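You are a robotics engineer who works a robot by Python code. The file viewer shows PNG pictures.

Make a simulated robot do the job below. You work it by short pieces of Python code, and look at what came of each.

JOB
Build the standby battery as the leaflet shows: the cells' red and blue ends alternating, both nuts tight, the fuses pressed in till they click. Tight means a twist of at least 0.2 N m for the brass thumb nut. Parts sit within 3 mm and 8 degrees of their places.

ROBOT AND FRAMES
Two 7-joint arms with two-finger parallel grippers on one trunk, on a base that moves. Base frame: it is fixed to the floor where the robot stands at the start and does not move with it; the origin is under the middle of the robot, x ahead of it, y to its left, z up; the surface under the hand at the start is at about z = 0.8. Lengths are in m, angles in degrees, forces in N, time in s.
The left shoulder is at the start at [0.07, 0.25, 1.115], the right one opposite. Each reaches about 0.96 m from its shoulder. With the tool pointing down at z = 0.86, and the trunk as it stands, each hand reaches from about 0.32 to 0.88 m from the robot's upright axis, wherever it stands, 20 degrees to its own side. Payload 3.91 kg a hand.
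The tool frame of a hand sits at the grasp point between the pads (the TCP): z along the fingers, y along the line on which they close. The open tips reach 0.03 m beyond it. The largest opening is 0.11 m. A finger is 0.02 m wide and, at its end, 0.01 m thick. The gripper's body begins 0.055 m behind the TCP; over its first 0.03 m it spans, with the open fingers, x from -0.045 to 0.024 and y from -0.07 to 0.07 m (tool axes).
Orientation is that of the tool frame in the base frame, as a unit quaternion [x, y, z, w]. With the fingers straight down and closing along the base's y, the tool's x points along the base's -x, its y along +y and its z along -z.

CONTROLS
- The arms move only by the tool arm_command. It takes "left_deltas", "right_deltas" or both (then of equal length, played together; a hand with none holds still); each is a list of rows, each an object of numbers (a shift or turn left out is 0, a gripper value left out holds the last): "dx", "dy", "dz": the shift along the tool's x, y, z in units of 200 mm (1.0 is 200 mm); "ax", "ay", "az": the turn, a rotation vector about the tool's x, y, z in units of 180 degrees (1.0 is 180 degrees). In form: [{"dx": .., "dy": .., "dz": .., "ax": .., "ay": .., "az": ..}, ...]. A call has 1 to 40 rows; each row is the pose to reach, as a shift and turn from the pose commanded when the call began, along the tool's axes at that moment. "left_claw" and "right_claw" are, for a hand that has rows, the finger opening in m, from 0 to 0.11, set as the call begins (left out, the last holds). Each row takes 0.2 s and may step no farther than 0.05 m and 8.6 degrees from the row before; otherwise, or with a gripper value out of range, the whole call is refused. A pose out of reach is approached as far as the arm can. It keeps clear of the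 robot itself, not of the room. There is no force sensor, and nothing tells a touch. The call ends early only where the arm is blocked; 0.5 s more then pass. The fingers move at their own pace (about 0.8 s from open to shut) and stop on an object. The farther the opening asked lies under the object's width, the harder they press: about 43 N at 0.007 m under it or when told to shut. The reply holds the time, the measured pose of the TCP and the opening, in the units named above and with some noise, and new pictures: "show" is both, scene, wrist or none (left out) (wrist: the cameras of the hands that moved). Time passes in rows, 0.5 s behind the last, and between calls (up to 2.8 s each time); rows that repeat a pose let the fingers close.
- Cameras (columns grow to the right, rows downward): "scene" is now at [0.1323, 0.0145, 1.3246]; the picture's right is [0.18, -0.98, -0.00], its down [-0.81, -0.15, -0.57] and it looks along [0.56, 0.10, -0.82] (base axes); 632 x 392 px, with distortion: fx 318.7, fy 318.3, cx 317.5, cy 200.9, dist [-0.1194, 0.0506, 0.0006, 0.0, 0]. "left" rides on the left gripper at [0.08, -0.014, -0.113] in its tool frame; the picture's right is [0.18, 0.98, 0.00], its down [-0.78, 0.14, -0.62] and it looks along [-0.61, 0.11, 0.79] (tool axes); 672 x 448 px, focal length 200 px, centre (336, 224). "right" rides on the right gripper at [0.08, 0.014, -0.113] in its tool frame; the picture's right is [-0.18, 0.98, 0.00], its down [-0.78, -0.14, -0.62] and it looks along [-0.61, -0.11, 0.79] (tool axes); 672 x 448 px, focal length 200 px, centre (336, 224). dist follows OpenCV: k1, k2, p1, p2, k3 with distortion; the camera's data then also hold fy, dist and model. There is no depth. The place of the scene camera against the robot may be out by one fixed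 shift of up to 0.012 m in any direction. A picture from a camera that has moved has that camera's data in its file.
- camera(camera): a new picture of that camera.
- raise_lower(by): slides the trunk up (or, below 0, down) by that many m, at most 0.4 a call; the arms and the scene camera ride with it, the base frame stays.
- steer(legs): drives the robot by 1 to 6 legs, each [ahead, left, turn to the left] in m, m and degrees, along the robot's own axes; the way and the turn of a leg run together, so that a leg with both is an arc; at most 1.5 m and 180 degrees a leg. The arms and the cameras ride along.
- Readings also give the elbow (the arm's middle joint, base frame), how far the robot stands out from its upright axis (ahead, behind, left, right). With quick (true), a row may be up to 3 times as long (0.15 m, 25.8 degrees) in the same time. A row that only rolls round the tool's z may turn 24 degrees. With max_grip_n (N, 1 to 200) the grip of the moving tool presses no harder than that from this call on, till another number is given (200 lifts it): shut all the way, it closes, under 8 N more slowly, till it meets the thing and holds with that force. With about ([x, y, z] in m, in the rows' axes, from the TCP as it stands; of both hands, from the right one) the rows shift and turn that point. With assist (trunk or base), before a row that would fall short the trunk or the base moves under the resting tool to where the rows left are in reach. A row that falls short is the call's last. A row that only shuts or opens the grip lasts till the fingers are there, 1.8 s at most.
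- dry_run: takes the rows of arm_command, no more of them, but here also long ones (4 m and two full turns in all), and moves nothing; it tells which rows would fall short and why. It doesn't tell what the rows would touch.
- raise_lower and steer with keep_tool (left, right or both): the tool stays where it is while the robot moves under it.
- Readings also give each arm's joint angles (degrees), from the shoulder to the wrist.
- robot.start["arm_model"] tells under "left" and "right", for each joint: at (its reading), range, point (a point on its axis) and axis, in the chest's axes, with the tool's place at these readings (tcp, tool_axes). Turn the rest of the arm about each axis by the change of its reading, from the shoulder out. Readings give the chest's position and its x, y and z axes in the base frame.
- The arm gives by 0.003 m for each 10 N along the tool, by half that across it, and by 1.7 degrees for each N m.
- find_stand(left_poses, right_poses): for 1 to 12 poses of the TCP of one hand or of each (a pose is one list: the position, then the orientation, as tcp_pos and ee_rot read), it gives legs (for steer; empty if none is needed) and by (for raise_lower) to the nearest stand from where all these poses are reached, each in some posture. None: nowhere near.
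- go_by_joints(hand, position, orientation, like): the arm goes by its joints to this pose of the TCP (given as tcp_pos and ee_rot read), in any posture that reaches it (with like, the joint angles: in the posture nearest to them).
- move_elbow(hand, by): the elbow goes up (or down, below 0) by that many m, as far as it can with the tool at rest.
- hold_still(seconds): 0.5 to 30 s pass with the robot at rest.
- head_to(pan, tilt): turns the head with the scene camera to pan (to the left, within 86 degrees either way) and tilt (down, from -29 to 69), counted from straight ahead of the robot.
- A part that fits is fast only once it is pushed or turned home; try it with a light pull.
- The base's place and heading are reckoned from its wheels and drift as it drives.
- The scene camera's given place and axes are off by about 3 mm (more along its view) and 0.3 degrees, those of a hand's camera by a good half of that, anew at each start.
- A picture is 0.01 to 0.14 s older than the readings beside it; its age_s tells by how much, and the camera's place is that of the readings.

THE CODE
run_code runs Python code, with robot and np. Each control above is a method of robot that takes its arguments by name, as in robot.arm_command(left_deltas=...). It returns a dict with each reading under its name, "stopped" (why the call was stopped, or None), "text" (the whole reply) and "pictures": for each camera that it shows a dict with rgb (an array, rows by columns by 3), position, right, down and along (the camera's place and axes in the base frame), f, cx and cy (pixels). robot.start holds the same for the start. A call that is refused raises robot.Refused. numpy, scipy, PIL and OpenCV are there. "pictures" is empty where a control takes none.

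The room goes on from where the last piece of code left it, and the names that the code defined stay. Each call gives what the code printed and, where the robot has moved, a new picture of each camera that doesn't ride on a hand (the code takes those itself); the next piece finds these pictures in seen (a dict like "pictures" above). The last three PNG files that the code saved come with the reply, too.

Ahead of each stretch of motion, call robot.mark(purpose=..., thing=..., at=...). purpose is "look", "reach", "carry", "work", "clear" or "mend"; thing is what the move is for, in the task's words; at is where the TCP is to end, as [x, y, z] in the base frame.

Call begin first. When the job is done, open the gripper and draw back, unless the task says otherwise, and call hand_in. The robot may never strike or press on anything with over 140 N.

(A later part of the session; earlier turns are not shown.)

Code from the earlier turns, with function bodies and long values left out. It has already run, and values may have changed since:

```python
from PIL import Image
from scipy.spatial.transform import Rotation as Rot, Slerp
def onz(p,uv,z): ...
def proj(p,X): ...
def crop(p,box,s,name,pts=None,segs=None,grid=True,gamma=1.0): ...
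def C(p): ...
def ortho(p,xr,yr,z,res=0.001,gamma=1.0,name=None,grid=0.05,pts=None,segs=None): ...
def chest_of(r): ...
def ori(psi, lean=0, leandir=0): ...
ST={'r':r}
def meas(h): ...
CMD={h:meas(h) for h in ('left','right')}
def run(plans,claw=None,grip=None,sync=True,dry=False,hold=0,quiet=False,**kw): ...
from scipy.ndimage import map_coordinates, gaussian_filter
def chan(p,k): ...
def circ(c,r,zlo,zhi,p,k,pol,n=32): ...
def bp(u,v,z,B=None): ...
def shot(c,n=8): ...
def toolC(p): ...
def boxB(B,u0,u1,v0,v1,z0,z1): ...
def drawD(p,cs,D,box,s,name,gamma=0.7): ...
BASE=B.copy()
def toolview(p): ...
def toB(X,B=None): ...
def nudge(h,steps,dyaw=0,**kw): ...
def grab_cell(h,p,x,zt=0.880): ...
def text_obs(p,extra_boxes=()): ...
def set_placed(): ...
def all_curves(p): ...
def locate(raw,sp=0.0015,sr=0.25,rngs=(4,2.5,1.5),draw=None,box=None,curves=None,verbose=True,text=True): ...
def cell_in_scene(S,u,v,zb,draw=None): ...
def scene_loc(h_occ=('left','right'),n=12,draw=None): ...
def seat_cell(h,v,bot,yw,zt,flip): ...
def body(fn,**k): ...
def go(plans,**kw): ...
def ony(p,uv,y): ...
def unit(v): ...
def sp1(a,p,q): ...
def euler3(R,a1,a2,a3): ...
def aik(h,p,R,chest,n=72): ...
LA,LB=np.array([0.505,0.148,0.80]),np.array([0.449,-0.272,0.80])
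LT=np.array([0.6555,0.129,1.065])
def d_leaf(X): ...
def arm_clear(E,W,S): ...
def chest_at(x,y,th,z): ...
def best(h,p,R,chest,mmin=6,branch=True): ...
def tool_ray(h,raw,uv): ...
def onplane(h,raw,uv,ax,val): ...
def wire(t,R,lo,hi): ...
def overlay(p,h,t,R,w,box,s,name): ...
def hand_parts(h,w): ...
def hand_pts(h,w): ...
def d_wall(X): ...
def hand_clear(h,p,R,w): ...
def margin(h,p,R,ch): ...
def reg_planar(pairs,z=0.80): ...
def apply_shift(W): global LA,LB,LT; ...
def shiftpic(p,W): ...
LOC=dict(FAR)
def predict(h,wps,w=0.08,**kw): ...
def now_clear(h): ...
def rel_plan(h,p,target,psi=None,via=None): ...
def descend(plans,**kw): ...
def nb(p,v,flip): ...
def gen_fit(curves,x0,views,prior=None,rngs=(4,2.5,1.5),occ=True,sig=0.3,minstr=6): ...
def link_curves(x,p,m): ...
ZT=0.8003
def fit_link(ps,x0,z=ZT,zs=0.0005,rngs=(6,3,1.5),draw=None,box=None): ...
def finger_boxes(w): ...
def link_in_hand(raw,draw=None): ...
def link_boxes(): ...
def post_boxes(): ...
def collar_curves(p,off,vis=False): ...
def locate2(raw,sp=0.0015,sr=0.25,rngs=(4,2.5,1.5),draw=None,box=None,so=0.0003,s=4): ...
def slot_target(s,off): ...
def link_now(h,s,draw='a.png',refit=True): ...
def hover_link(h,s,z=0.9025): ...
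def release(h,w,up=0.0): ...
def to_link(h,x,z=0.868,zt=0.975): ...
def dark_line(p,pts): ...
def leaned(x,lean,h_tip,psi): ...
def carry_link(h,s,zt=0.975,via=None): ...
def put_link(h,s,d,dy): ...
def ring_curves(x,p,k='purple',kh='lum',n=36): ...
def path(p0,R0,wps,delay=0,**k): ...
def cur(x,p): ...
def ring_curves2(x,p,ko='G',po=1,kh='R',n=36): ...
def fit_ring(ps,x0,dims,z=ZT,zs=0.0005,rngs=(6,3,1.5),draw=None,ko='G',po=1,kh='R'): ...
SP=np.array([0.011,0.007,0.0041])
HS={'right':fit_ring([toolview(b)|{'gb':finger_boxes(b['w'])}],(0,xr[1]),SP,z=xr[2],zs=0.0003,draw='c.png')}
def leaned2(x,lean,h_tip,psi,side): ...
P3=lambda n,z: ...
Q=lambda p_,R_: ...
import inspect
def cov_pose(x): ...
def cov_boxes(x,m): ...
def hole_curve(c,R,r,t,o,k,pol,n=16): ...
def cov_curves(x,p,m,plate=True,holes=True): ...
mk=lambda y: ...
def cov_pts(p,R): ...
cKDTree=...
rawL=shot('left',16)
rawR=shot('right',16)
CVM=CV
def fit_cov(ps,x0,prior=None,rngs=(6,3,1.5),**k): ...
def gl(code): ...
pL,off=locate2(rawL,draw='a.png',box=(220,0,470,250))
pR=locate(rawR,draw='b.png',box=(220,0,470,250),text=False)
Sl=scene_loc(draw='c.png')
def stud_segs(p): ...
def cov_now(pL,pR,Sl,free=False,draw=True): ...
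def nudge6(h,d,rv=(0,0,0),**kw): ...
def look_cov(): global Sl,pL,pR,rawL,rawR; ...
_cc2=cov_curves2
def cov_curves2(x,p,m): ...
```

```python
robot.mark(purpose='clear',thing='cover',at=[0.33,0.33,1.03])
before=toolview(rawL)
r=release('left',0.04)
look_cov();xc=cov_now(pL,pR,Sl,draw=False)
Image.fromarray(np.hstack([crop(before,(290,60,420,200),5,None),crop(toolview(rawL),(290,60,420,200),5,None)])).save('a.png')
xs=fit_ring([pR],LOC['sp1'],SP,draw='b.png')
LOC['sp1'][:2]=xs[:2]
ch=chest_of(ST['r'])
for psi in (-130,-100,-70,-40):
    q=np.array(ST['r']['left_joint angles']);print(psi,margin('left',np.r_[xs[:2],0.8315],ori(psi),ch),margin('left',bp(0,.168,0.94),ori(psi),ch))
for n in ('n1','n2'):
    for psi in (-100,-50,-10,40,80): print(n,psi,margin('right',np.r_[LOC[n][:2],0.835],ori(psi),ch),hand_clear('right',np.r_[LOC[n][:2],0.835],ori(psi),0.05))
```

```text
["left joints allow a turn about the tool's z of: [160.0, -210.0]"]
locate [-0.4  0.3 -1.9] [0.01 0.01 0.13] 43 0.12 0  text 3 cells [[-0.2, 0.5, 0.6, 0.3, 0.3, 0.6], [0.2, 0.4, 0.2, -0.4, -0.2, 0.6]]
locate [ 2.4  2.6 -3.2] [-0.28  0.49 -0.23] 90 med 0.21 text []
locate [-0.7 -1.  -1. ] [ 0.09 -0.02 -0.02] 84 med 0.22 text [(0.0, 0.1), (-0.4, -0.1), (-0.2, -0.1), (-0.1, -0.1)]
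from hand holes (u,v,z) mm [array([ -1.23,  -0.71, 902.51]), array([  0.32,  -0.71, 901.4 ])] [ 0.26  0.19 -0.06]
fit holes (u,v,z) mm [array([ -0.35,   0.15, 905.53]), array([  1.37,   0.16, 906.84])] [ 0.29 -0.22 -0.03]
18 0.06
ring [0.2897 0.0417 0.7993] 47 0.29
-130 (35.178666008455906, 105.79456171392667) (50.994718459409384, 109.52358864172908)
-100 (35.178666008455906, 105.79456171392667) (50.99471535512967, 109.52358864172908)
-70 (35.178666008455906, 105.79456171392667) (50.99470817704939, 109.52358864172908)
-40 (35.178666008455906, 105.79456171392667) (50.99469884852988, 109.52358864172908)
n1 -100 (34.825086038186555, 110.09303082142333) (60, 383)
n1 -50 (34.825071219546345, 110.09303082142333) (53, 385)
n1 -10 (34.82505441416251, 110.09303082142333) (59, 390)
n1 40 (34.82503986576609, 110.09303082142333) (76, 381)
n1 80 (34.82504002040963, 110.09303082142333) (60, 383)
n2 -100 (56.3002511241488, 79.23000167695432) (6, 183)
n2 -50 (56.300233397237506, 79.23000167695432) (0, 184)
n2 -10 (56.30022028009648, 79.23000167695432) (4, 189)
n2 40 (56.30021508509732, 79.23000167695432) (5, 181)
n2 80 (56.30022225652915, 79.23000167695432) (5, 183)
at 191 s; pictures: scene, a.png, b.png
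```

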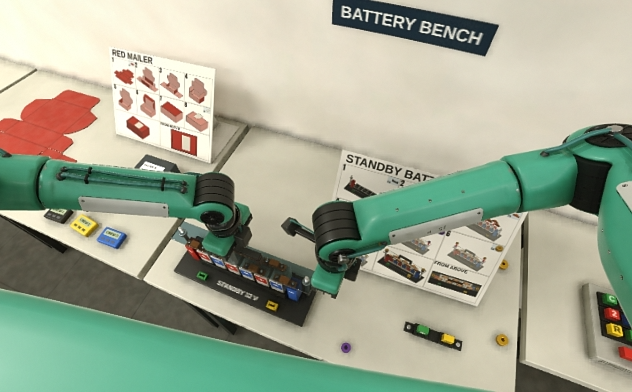

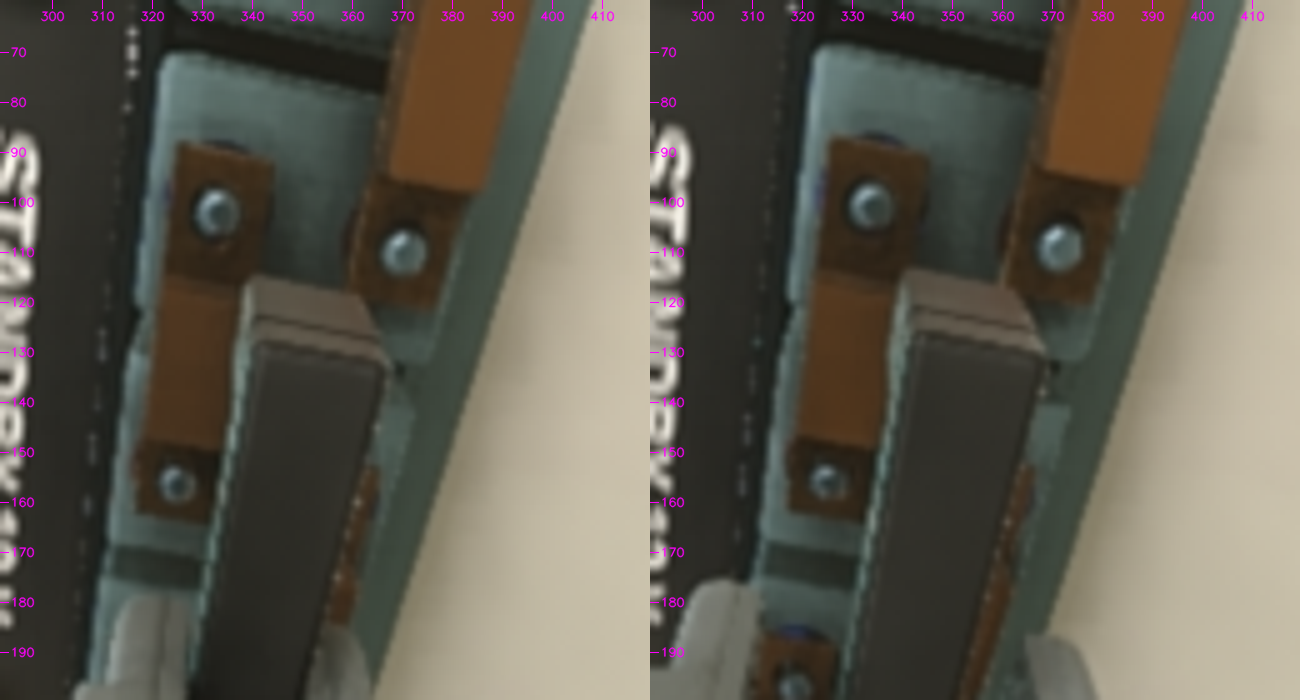

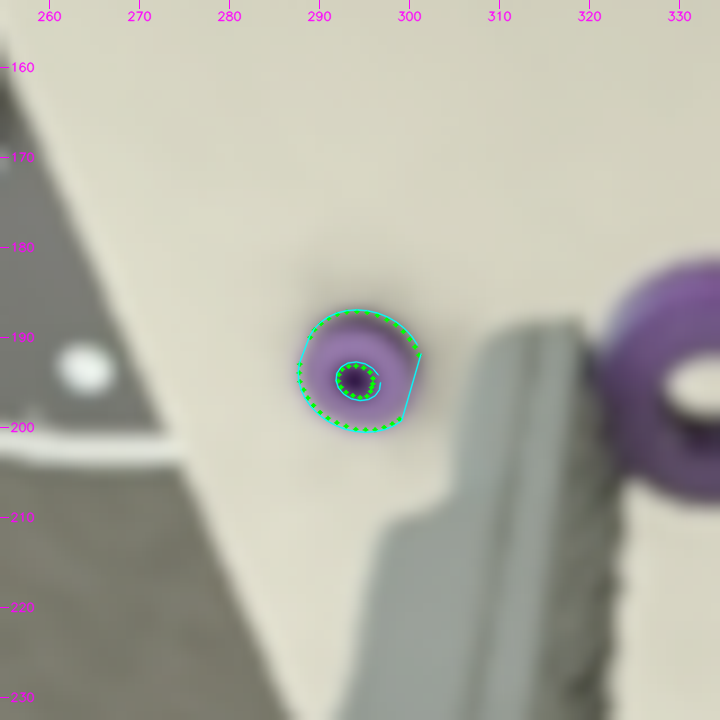

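```python
PLACED_cov=[boxB(BASE,-.055*0-.008,.008,-.056,.056,.905,.947)]
def two_clear(PLs,PRs,wl=0.04,wr=0.04):
    out=[]
    for i in range(max(len(PLs),len(PRs))):
        p_,R_=PLs[min(i,len(PLs)-1)];q_,Q_=PRs[min(i,len(PRs)-1)]
        out.append(round(1000*cKDTree(q_+Q_.apply(hand_pts('right',wr))).query(p_+R_.apply(hand_pts('left',wl)))[0].min()))
    return out
p0,R0=meas('left');wpL=[(p0+[0,0.004,0.05],R0),(np.array([0.315,0.335,1.02]),ori(-90))]
t,R=toolC(pR);x=HS['right'];tg=bp(0-x[0],-0.167-x[1],0.931-x[2])
wpR=rel_plan('right',pR,tg,BASE[2]-90,via=0.45)
print(two_clear(path(p0,R0,wpL,step=0.04),path(*CMD['right'],wpR,step=0.02,delay=3),wr=0.02))
robot.mark(purpose='carry',thing='spacer',at=[float(v) for v in bp(0,-0.168,0.94)])
r=go({'left':dict(wps=wpL,step=0.04),'right':dict(wps=wpR,step=0.02,delay=3)},sync=['left'])
rawR=shot('right',16);rawR['held']=[([0.0015,0,0.027],[0.012,0.012,0.004])];pR=locate(rawR,text=False)
crop(pR,(290,130,380,230),10,'a.png',segs=stud_segs(pR),gamma=0.8)
Sl=scene_loc(n=20);crop(Sl,(160,200,340,330),6,'b.png')
```

```text
[78, 78, 79, 81, 81, 72, 64, 64]
left [0.313, 0.3313, 1.0204] yaw -89.84 z [ 0.0085  0.0057 -0.9999] w 0.0398 q [64.9, 67.2, -103.0, 142.7, 53.8, -77.3, -10.5] elb [0.2253, 0.6781, 1.3079]
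right [0.3926, 0.154, 0.9626] yaw -99.33 z [-0.0031 -0.0026 -1.    ] w 0.0197 q [75.1, 4.0, -111.6, 103.9, -110.7, 72.5, 26.9] elb [0.4799, -0.188, 1.2711]
t 192.9 base [0.018, 0.059, 1.6] chest [0.0215, 0.0635, 1.384]
  err mm [-2.  -3.7  0.4] deg [ 0.32 -0.49  0.16] 8 rows
  err mm [-1.61 -2.6  -1.07] deg [-0.15  0.18  0.18] 8 rows
["left joints allow a turn about the tool's z of: [170.0, -190.0]", "right joints allow a turn about the tool's z of: [180.0, -200.0]"]
locate [ 0.6  1.5 -3.1] [-0.04  0.54 -0.23] 84 med 0.29 text []
locate [-0.5 -0.2  0.5] [ 0.04  0.   -0.01] 24 med 0.2 text [(-0.1, -0.1), (-0.1, -0.0)]
at 193 s; pictures: scene, a.png, b.png
```

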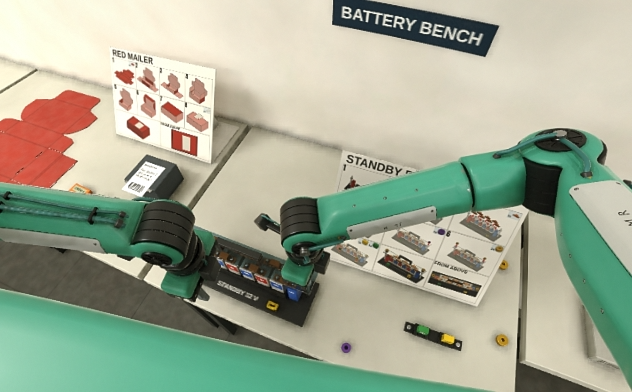

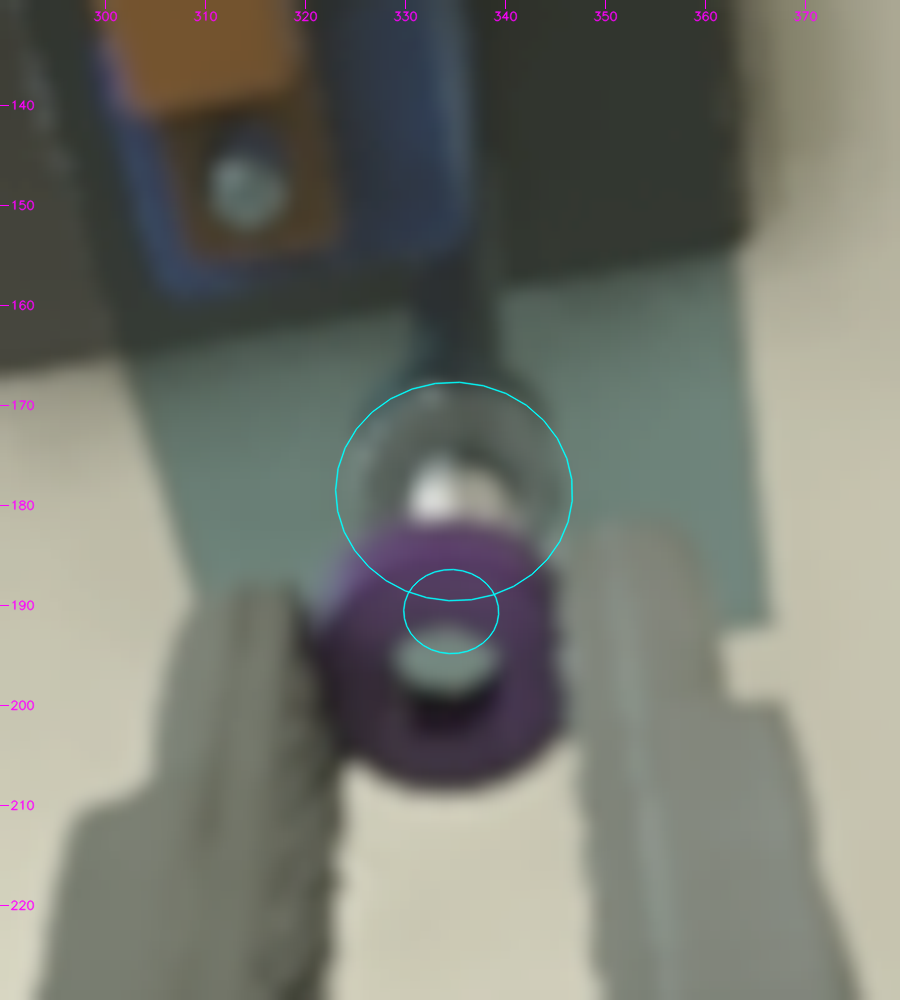

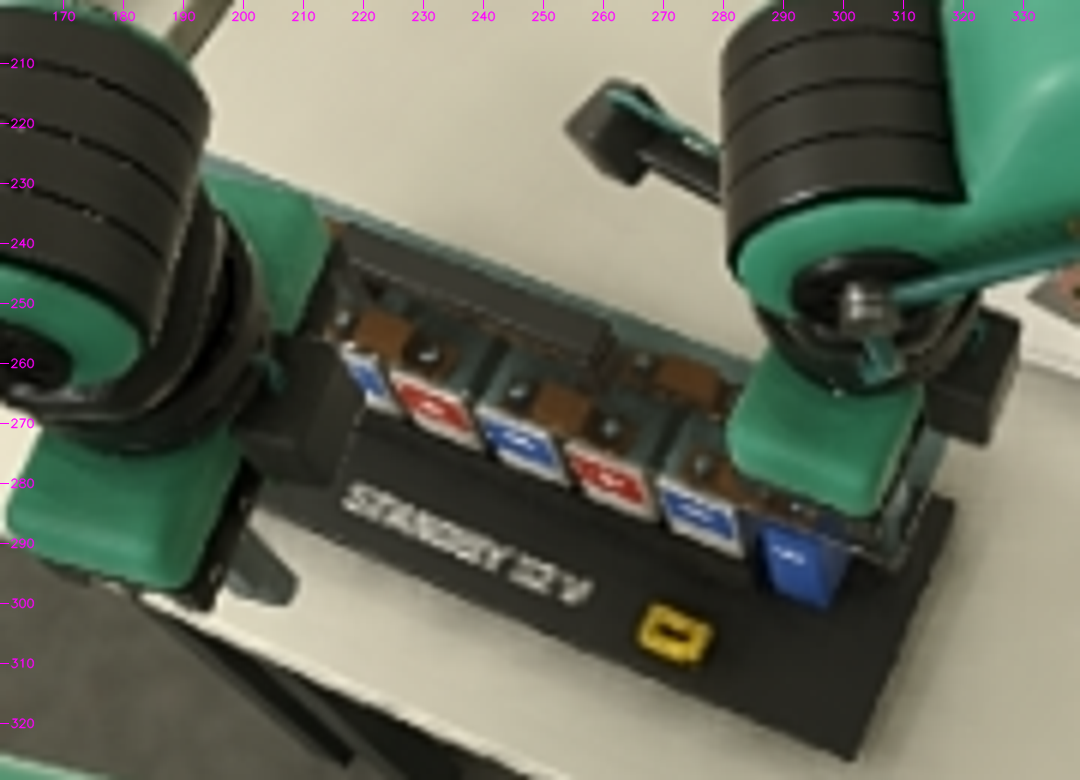

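```python
def ring_in_hand(raw,x0,dims,ko='G',po=1,kh='R',zs=0.0005,draw=None):
    tv=toolview(raw)|{'gb':finger_boxes(raw['w'])}
    cv=lambda x,p:ring_curves2(np.r_[x,dims],p,ko,po,kh)
    x,info=gen_fit(cv,x0,[tv],prior=lambda x:(x-x0)/[5e-4,2e-3,zs],rngs=(2.5,1.5),minstr=3);print('in hand',np.round(x*1000,2),info['n'],info['med'])
    if draw: drawD(tv,cv(x,tv),info['Ds'][0],(305,165,370,225),14,draw,gamma=.7)
    return x
xh=ring_in_hand(rawR,HS['right'],SP,draw='a.png')
def held_at(p,x):
    t,R=toolC(p);return toB(t+(R*ori(-90).inv()).apply(x))
print(held_at(pR,xh),held_at(pR,HS['right']))
rawL=shot('left',16);pL=locate(rawL,text=True)
c=proj(pL,bp(0,-.168,0.92)).round();a=np.linspace(0,6.3,30);X=bp(*held_at(pR,HS['right']))
crop(pL,(c[0]-30,c[1]-30,c[0]+30,c[1]+30),15,'b.png',segs=stud_segs(pL)+[proj(pL,X+np.c_[.011*np.cos(a),.011*np.sin(a),0*a+z]) for z in (0,0.007)],gamma=0.8)
```

```text
in hand [  0.07   0.34 -32.92] 22 0.24
[-0.0001 -0.1685  0.9287] [-0.0003 -0.1672  0.9311]
locate [-0.3 -0.5 -0.4] [0.05 0.14 0.11] 96 med 0.32 text [(0.0, -0.3), (-0.0, -0.2), (-0.1, -0.2), (-0.1, -0.0)]
at 193 s; pictures: a.png, b.png
```

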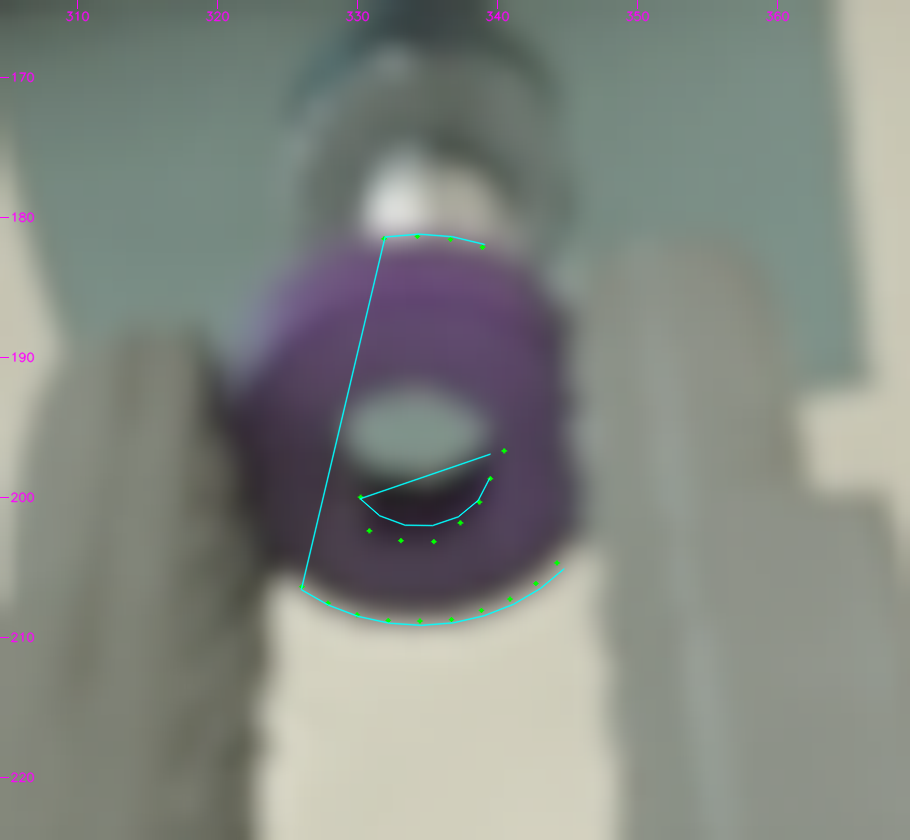

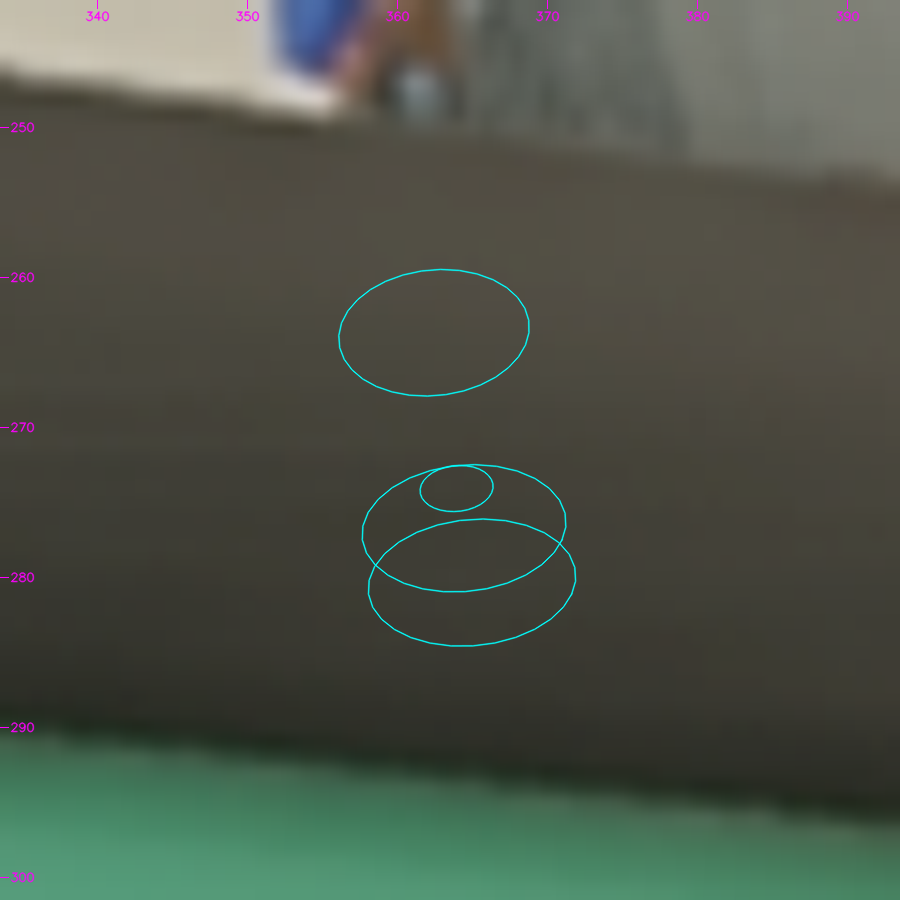

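```python
e0=meas('right')[0]-CMD['right'][0]
r=nudge('right',[(0.0006,0.0002,-0.003),(0.0006,0.0002,-0.011)],step=0.004)
print('blocked',np.round((meas('right')[0]-CMD['right'][0]-e0)*1000,1))
def look_R(held=[([0.0015,0,0.027],[0.012,0.012,0.004])],box=(290,150,380,230),name='a.png'):
    global rawR,pR
    rawR=shot('right',16);rawR['held']=held;pR=locate(rawR,text=False)
    crop(pR,box,10,name,segs=stud_segs(pR),gamma=0.8)
look_R();print(held_at(pR,HS['right']))
```

```text
right [0.3946, 0.154, 0.9518] yaw -99.33 z [-0.0031 -0.0026 -1.    ] w 0.0197 q [74.1, 3.9, -112.4, 102.7, -111.5, 71.8, 26.4] elb [0.4762, -0.1837, 1.2642]
t 194.1 base [0.0179, 0.059, 1.6] chest [0.0214, 0.0636, 1.3839]
  err mm [-0.23 -2.7  -0.87] deg [-0.15  0.18  0.18] 5 rows
["right joints allow a turn about the tool's z of: [190.0, -200.0]"]
blocked [ 1.4 -0.1  0.2]
locate [ 1.4  0.8 -3.7] [-0.08  0.39 -0.16] 84 med 0.3 text []
[ 0.0008 -0.1678  0.92  ]
at 194 s; pictures: scene, a.png
```

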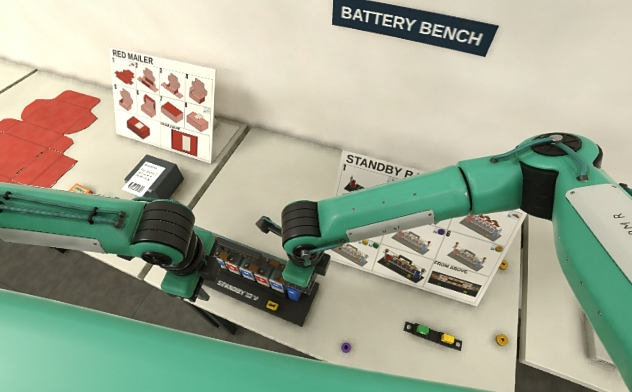

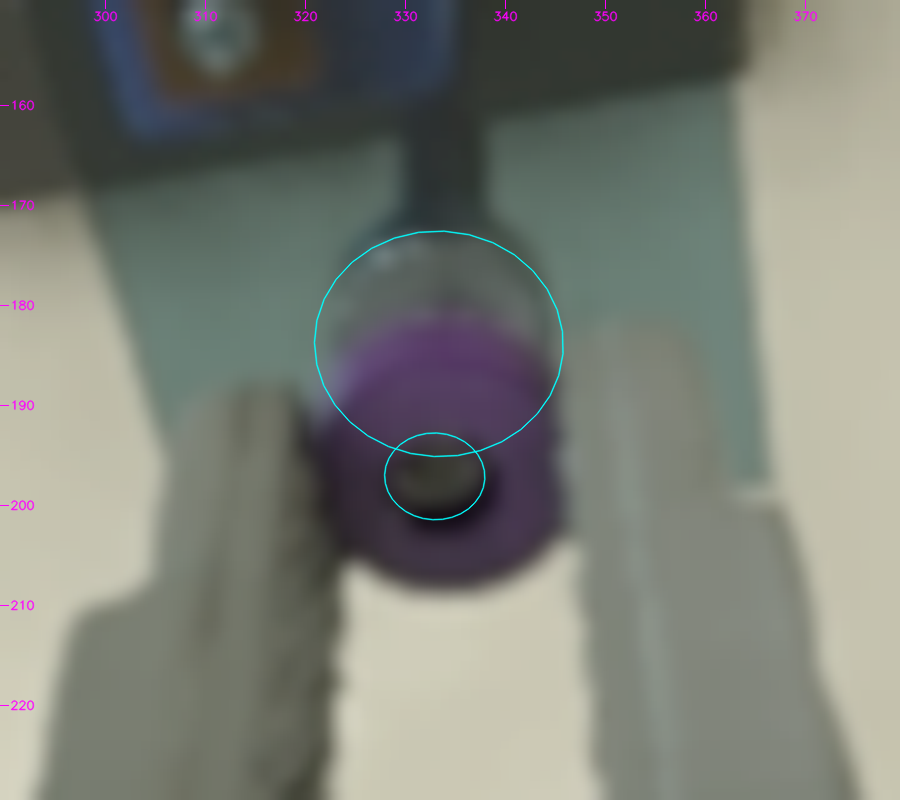

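```python
e0=meas('right')[0]-CMD['right'][0]
r=nudge('right',[(-0.0003,0.0002,-0.0115)],step=0.005)
print('blocked',np.round((meas('right')[0]-CMD['right'][0]-e0)*1000,1))
look_R();print(held_at(pR,HS['right']))
robot.mark(purpose='clear',thing='spacer',at=[float(v) for v in CMD['right'][0]])
r=release('right',0.046)
look_R(held=[],name='b.png')
xs=fit_ring([pR],bp(0,-.168,0),SP,z=0.907,zs=0.003,rngs=(3,1.5),draw='c.png',ko='purple',po=-1);print(toB(xs))
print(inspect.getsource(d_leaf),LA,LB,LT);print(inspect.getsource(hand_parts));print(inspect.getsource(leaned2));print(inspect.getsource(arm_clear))
```

```text
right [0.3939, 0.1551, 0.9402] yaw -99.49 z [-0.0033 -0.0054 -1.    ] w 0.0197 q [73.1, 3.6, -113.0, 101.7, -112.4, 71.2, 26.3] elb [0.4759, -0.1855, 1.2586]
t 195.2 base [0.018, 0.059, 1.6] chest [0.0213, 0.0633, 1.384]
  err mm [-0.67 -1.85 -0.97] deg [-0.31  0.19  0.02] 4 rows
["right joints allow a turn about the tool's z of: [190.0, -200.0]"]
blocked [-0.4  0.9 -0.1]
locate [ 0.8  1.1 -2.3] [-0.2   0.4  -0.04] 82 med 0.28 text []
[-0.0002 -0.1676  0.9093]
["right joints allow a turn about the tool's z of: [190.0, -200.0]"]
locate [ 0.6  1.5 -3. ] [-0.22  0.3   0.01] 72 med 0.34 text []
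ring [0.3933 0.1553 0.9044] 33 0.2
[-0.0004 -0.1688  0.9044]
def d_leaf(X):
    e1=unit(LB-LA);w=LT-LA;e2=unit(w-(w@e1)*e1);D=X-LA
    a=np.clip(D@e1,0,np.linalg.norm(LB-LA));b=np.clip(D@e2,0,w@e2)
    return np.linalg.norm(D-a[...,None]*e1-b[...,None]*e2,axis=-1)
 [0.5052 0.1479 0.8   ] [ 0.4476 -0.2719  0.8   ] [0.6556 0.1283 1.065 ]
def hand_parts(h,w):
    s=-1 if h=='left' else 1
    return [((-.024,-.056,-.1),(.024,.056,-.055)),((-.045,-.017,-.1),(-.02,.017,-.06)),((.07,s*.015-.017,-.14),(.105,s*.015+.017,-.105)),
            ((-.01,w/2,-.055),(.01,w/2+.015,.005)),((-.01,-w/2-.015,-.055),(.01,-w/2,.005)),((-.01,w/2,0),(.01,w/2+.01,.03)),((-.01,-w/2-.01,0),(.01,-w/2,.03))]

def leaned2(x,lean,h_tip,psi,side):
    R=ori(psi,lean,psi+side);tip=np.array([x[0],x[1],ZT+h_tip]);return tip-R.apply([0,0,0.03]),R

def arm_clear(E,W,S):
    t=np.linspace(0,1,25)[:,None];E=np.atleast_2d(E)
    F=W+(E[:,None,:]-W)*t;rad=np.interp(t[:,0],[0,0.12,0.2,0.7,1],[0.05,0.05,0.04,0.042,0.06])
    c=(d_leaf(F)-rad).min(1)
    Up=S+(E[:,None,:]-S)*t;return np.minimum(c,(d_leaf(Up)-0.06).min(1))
at 196 s; pictures: scene, a.png, b.png, c.png
```

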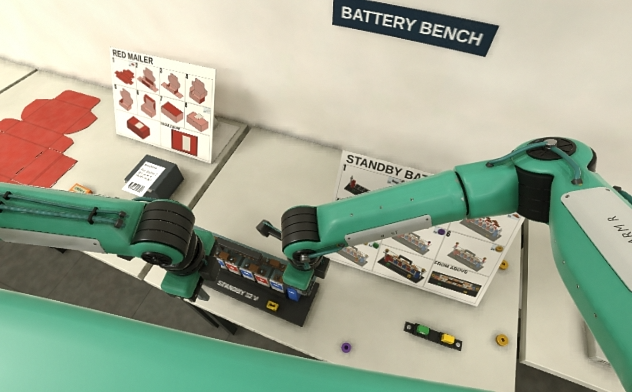

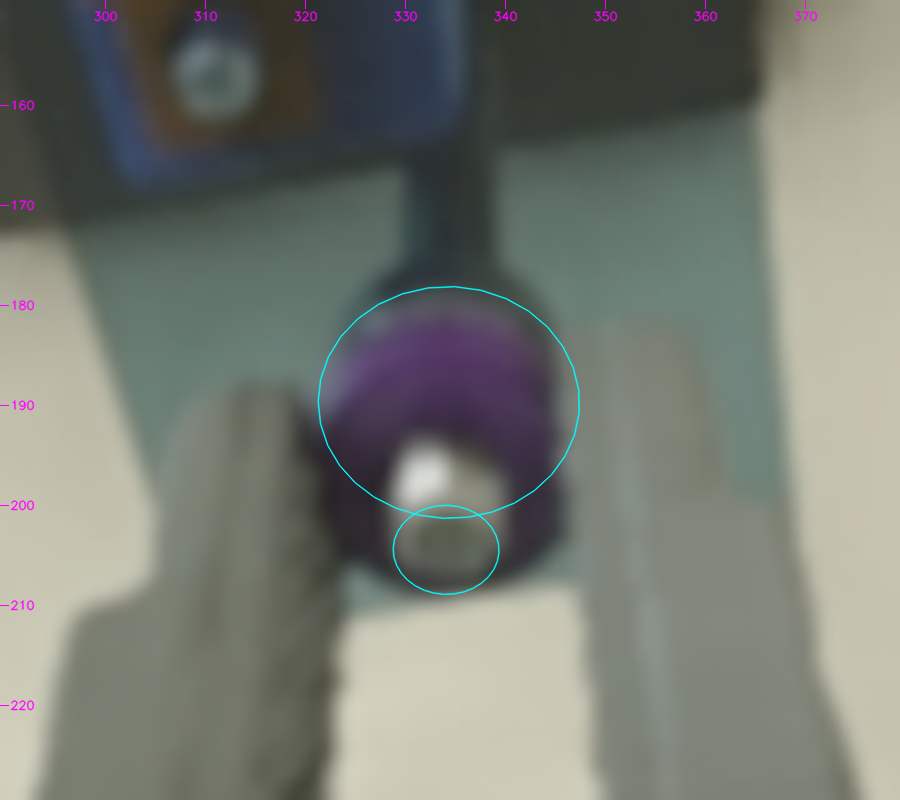

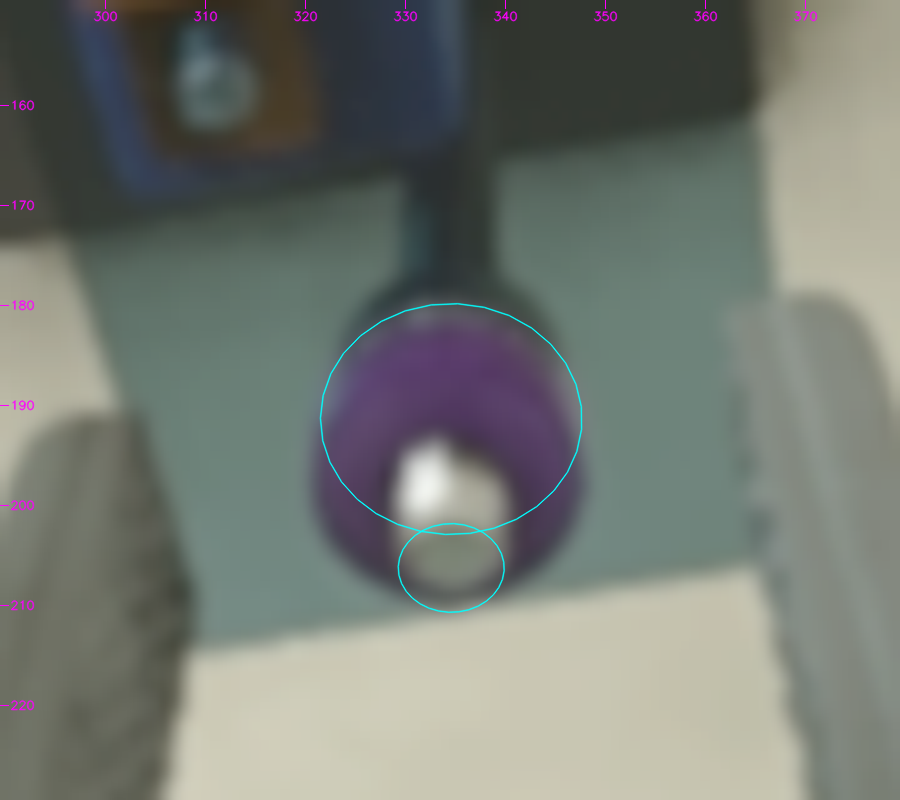

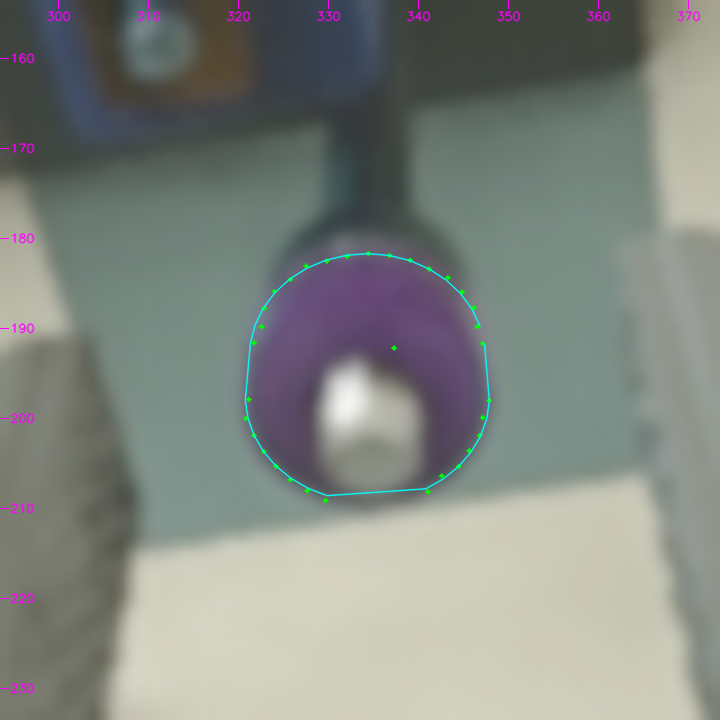

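```python
pr,Rr=meas('right');p0,R0=meas('left')
n1=LOC['n1'][:2];s1=LOC['sp1'][:2]
wpR=[(pr+[0,0,0.055],Rr),(np.array([0.378,-0.20,0.97]),None),(np.r_[n1,0.92],ori(-100)),(np.r_[n1,0.865],ori(-100))]
wpL=[(np.r_[s1+[0,0.08],0.97],None),(np.r_[s1,0.91],ori(-80)),(np.r_[s1,0.857],ori(-80))]
print(two_clear(path(p0,R0,wpL,step=0.04,delay=6),path(pr,Rr,wpR,step=0.045)))
predict('right',wpR,0.046,step=0.045);predict('left',wpL,0.04,step=0.04)
run({'left':dict(wps=wpL,step=0.04,delay=6),'right':dict(wps=wpR,step=0.045)},dry=True);
```

```text
[63, 80, 118, 153, 190, 230, 251, 258, 264, 270, 275, 280, 282, 258, 236, 234, 234]
[0.394 0.155 0.964] [  75.    4. -112.  103. -111.   72.   27.] 0 [ 0.48 -0.18  1.27] arm 187 hand (134, 446)
[0.393 0.133 0.994] [  78.    8. -110.  109. -109.   74.   27.] 0 [ 0.48 -0.21  1.29] arm 200 hand (147, 443)
[0.391 0.091 0.991] [  78.   13. -112.  114. -111.   73.   27.] 0 [ 0.48 -0.25  1.3 ] arm 203 hand (142, 438)
[0.389 0.049 0.988] [  79.   19. -114.  118. -114.   72.   26.] 0 [ 0.47 -0.29  1.3 ] arm 209 hand (138, 433)
[0.387 0.006 0.985] [  80.   25. -116.  122. -116.   70.   25.] 0 [ 0.46 -0.33  1.31] arm 217 hand (133, 428)
[ 0.385 -0.036  0.982] [  80.   32. -119.  125. -118.   69.   22.] 0 [ 0.44 -0.37  1.32] arm 215 hand (128, 423)
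[ 0.383 -0.078  0.979] [  81.   39. -121.  128. -120.   67.   19.] 0 [ 0.42 -0.41  1.32] arm 211 hand (123, 417)
[ 0.382 -0.121  0.976] [  82.   45. -124.  129. -122.   65.   14.] 0 [ 0.39 -0.45  1.33] arm 206 hand (118, 412)
[ 0.38  -0.163  0.973] [  83.   52. -126.  130. -123.   62.    9.] 0 [ 0.36 -0.49  1.34] arm 202 hand (113, 407)
[ 0.378 -0.205  0.966] [  84.   59. -129.  130. -124.   60.    2.] 0 [ 0.32 -0.51  1.35] arm 194 hand (106, 401)
[ 0.377 -0.245  0.952] [  85.   65. -131.  127. -124.   57.   -4.] 0 [ 0.29 -0.53  1.35] arm 183 hand (95, 395)
[ 0.377 -0.284  0.936] [  85.   69. -133.  124. -124.   53.  -11.] 0 [ 0.26 -0.55  1.36] arm 172 hand (84, 389)
[ 0.376 -0.319  0.913] [  83.   71. -135.  120. -124.   49.  -16.] 0 [ 0.24 -0.56  1.35] arm 164 hand (83, 384)
[ 0.376 -0.324  0.88 ] [  79.   68. -135.  116. -126.   45.  -14.] 0 [ 0.26 -0.55  1.34] arm 149 hand (73, 383)
[ 0.376 -0.324  0.865] [  77.   67. -135.  114. -127.   43.  -13.] 0 [ 0.27 -0.54  1.33] arm 142 hand (68, 383)
[0.311 0.311 1.016] [  64.   63. -103.  142.   53.  -79.   -6.] 0 [0.25 0.67 1.29] arm 362 hand (283, 551)
[0.307 0.275 1.007] [  62.   55. -103.  141.   51.  -82.    1.] 0 [0.28 0.64 1.26] arm 346 hand (264, 549)
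[0.303 0.239 0.998] [  60.   48. -102.  140.   50.  -84.    8.] 0 [0.31 0.61 1.24] arm 334 hand (248, 546)
[0.299 0.202 0.989] [  58.   41. -102.  137.   49.  -87.   13.] 0 [0.34 0.57 1.21] arm 324 hand (237, 544)
[0.295 0.166 0.981] [  56.   34. -102.  134.   48.  -89.   18.] 0 [0.36 0.53 1.19] arm 318 hand (231, 542)
[0.291 0.13  0.969] [  54.   28. -101.  131.   48.  -91.   21.] 0 [0.37 0.49 1.17] arm 309 hand (224, 539)
[0.29  0.097 0.951] [  52.   23. -102.  126.   46.  -91.   23.] 0 [0.37 0.46 1.15] arm 297 hand (212, 535)
[0.29  0.067 0.929] [  50.   18. -102.  120.   45.  -90.   24.] 0 [0.37 0.43 1.13] arm 282 hand (197, 529)
[0.29  0.044 0.9  ] [  48.   15. -103.  114.   43.  -88.   24.] 0 [0.37 0.41 1.12] arm 266 hand (182, 525)
[0.29  0.042 0.87 ] [  46.   14. -105.  110.   41.  -85.   23.] 0 [0.36 0.4  1.11] arm 252 hand (172, 525)
[0.29  0.042 0.857] [  45.   14. -105.  109.   40.  -83.   22.] 0 [0.35 0.4  1.11] arm 245 hand (170, 525)
17 rows: every row is in reach
at 196 s; pictures: scene
```

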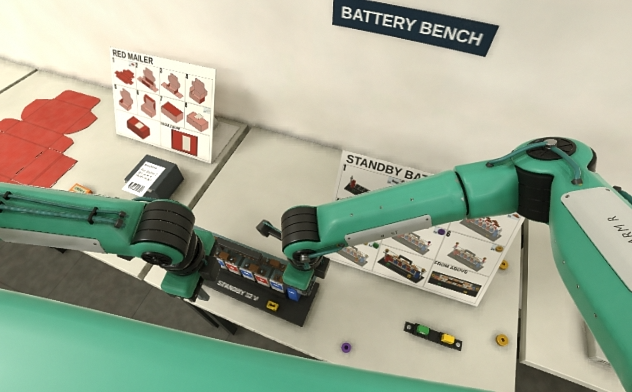

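```python
robot.mark(purpose='reach',thing='spacer',at=[float(s1[0]),float(s1[1]),0.8315])
r=go({'left':dict(wps=wpL,step=0.04,delay=6),'right':dict(wps=wpR,step=0.045)})
rawL=shot('left',16);rawR=shot('right',16);pL=C(rawL);pR=C(rawR)
xs=fit_ring([pL],LOC['sp1'],SP,draw='a.png')
Image.fromarray(pR['rgb']).resize((1344,896),Image.BICUBIC).save('b.png')
c=proj(pR,np.r_[n1,0.807]).round();crop(pR,(c[0]-35,c[1]-35,c[0]+35,c[1]+35),14,'c.png')
```

```text
left [0.2888, 0.0454, 0.855] yaw -80.02 z [-0.0031  0.0026 -1.    ] w 0.0398 q [46.0, 14.9, -106.1, 109.7, 40.2, -83.1, 22.9] elb [0.3568, 0.4024, 1.1066]
right [0.3751, -0.3233, 0.8617] yaw -99.98 z [-0.0028  0.0002 -1.    ] w 0.0456 q [67.0, 69.9, -122.1, 114.5, -127.8, 47.7, -16.5] elb [0.2421, -0.5548, 1.3129]
t 200.4 base [0.0179, 0.059, 1.6] chest [0.0205, 0.0592, 1.3828]
  err mm [-0.92  3.69 -2.  ] deg [ 0.15  0.18 -0.02] 17 rows
  err mm [-1.3   0.33 -3.3 ] deg [0.01 0.16 0.02] 17 rows
["left joints allow a turn about the tool's z of: [230.0, -220.0]", "right joints allow a turn about the tool's z of: [190.0, -160.0]"]
ring [0.2916 0.0418 0.7995] 52 0.2
at 200 s; pictures: scene, a.png, b.png, c.png
```

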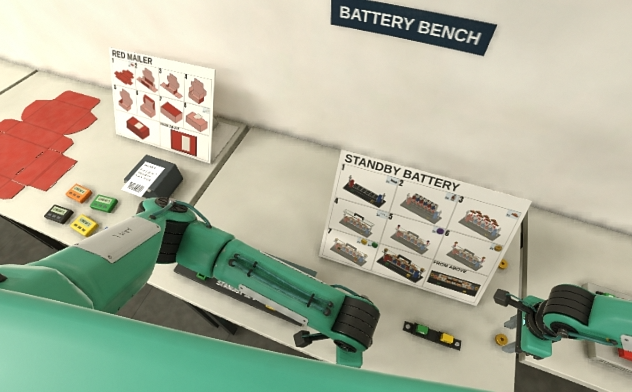

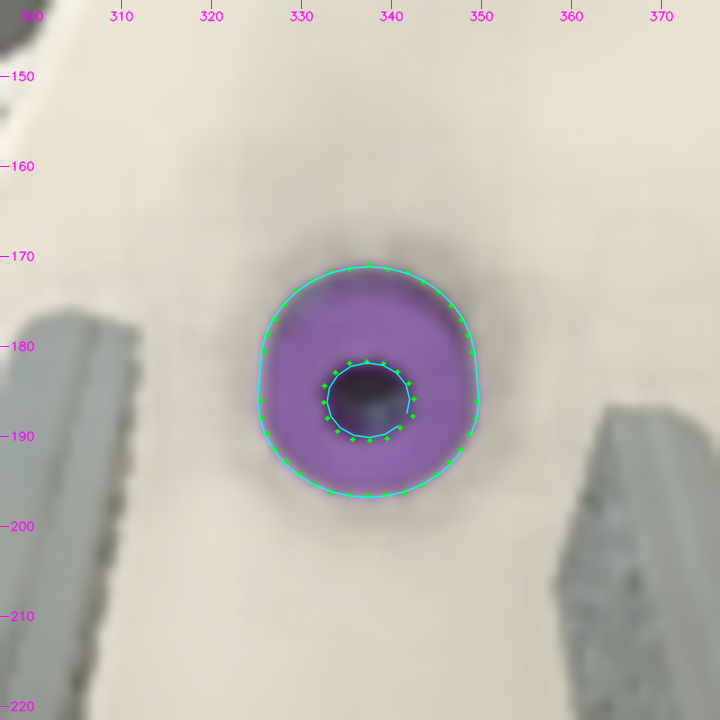

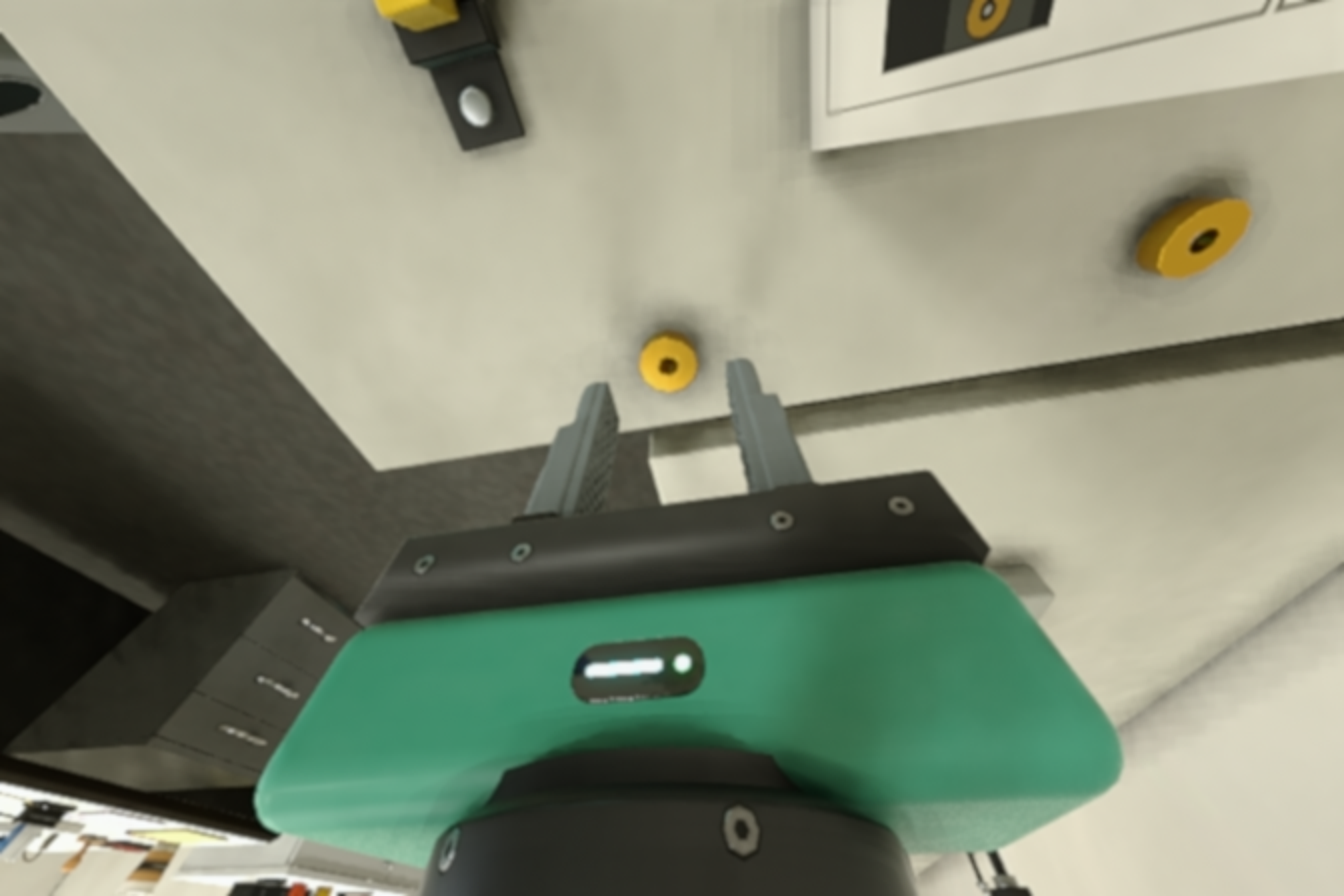

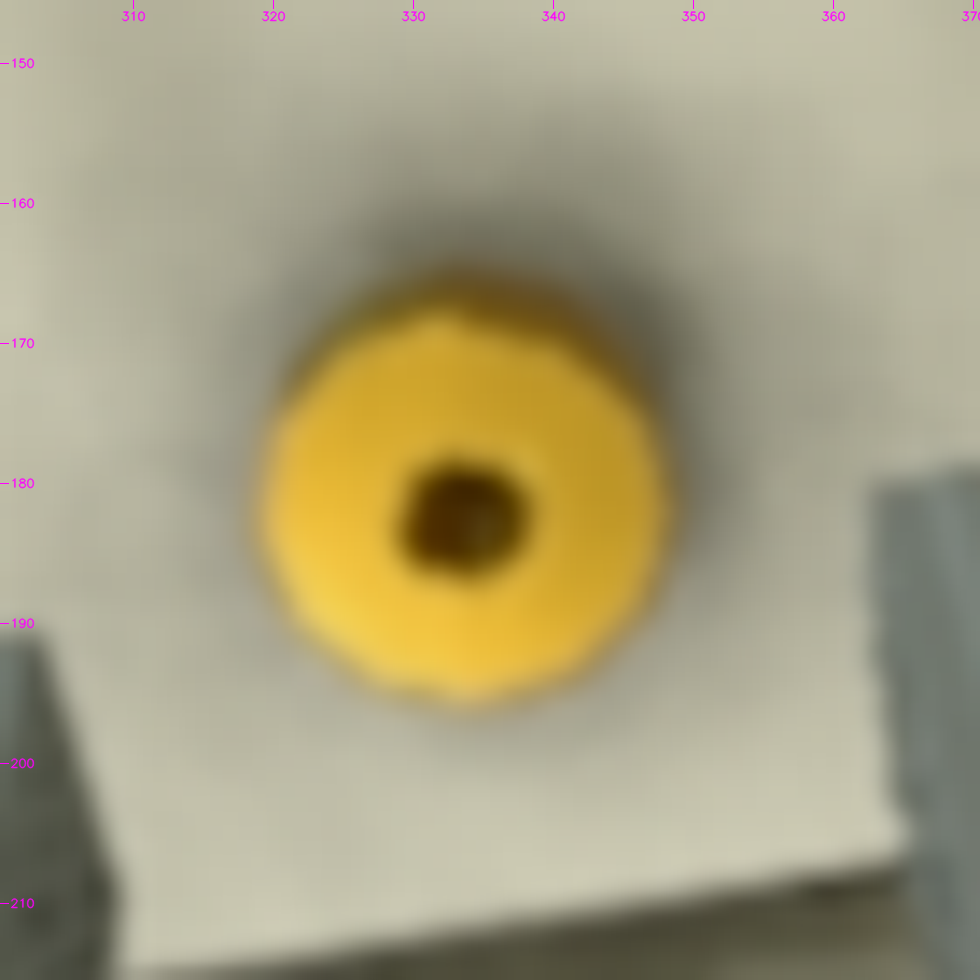

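```python
def nut_curves(x,p,n=48):
    c=np.r_[x[:2],0];o=circ(c,x[3],x[2],x[2]+x[4],p,'yellow',-1,n=n);hc=circ(c,x[5],x[2]+x[4],x[2]+x[4],p,'R',1,n=16)
    return [('o',)+o+(np.ones(n,bool),),('h',)+hc+(np.ones(16,bool),)]
n2=onz(pR,np.array([602,120.]),0.81)[:2];print(n2)
cvs=lambda y,p:nut_curves(np.r_[y[:2],y[4:]],p)+nut_curves(np.r_[y[2:4],y[4:]],p)
y,info=gen_fit(cvs,np.r_[onz(pR,np.array([333.8,182.7]),0.81)[:2],n2,ZT,0.014,0.01,0.004],[pR],prior=lambda y:[(y[4]-ZT)/0.0003],rngs=(5,3,1.5),minstr=3)
print(y,info['n'],info['med']);NUT=list(y[5:]);xn1=y[:2];xn2=y[2:4]
drawD(pR,cvs(y,pR),info['Ds'][0],(555,85,640,150),12,'a.png',gamma=1)
# radial outline of the top face
from scipy.ndimage import map_coordinates
a=np.radians(np.arange(0,360,2.));rr=np.arange(0.010,0.018,0.00005);ch_=chan(pR,'R')
def outline(p,c,z,k,pol):
    ch_=chan(p,k);out=[]
    for t_ in a:
        uv=proj(p,np.r_[c[:2],z]+np.outer(rr,[np.cos(t_),np.sin(t_),0]));g=pol*np.gradient(gaussian_filter(map_coordinates(ch_,[uv[:,1],uv[:,0]],order=3),6));out.append(rr[g.argmax()])
    return np.array(out)
ro=outline(pR,xn1,ZT+NUT[1],'yellow',-1)
for k in (6,8,10,12,14,16): 
    f=np.mean((ro-ro.mean())*np.exp(-1j*k*a));print(k,round(2000*abs(f),3),'corner at',round(-np.degrees(np.angle(f))/k,1))
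ortho(pR,(xn1[0]-.02,xn1[0]+.02),(xn1[1]-.02,xn1[1]+.02),ZT+NUT[1],res=0.00005,name='b.png',grid=0.01)
print('leaflet corner',onz(pR,np.array([406.5,76.]),ZT),LB)
e=LB+np.outer(np.linspace(0,1,10),LT-LA);crop(pR,(380,0,672,160),4,'c.png',segs=[proj(pR,e)])
```

```text
[ 0.5825 -0.3449]
[ 0.3739 -0.3235  0.5819 -0.3446  0.8003  0.0128  0.01    0.004 ] 119 0.18
6 0.049 corner at 26.5
8 0.031 corner at -8.1
10 0.027 corner at 11.4
12 0.073 corner at 13.4
14 0.006 corner at 10.8
16 0.019 corner at -3.1
leaflet corner [ 0.4503 -0.2678  0.8003] [ 0.4476 -0.2719  0.8   ]
at 200 s; pictures: a.png, b.png, c.png
```

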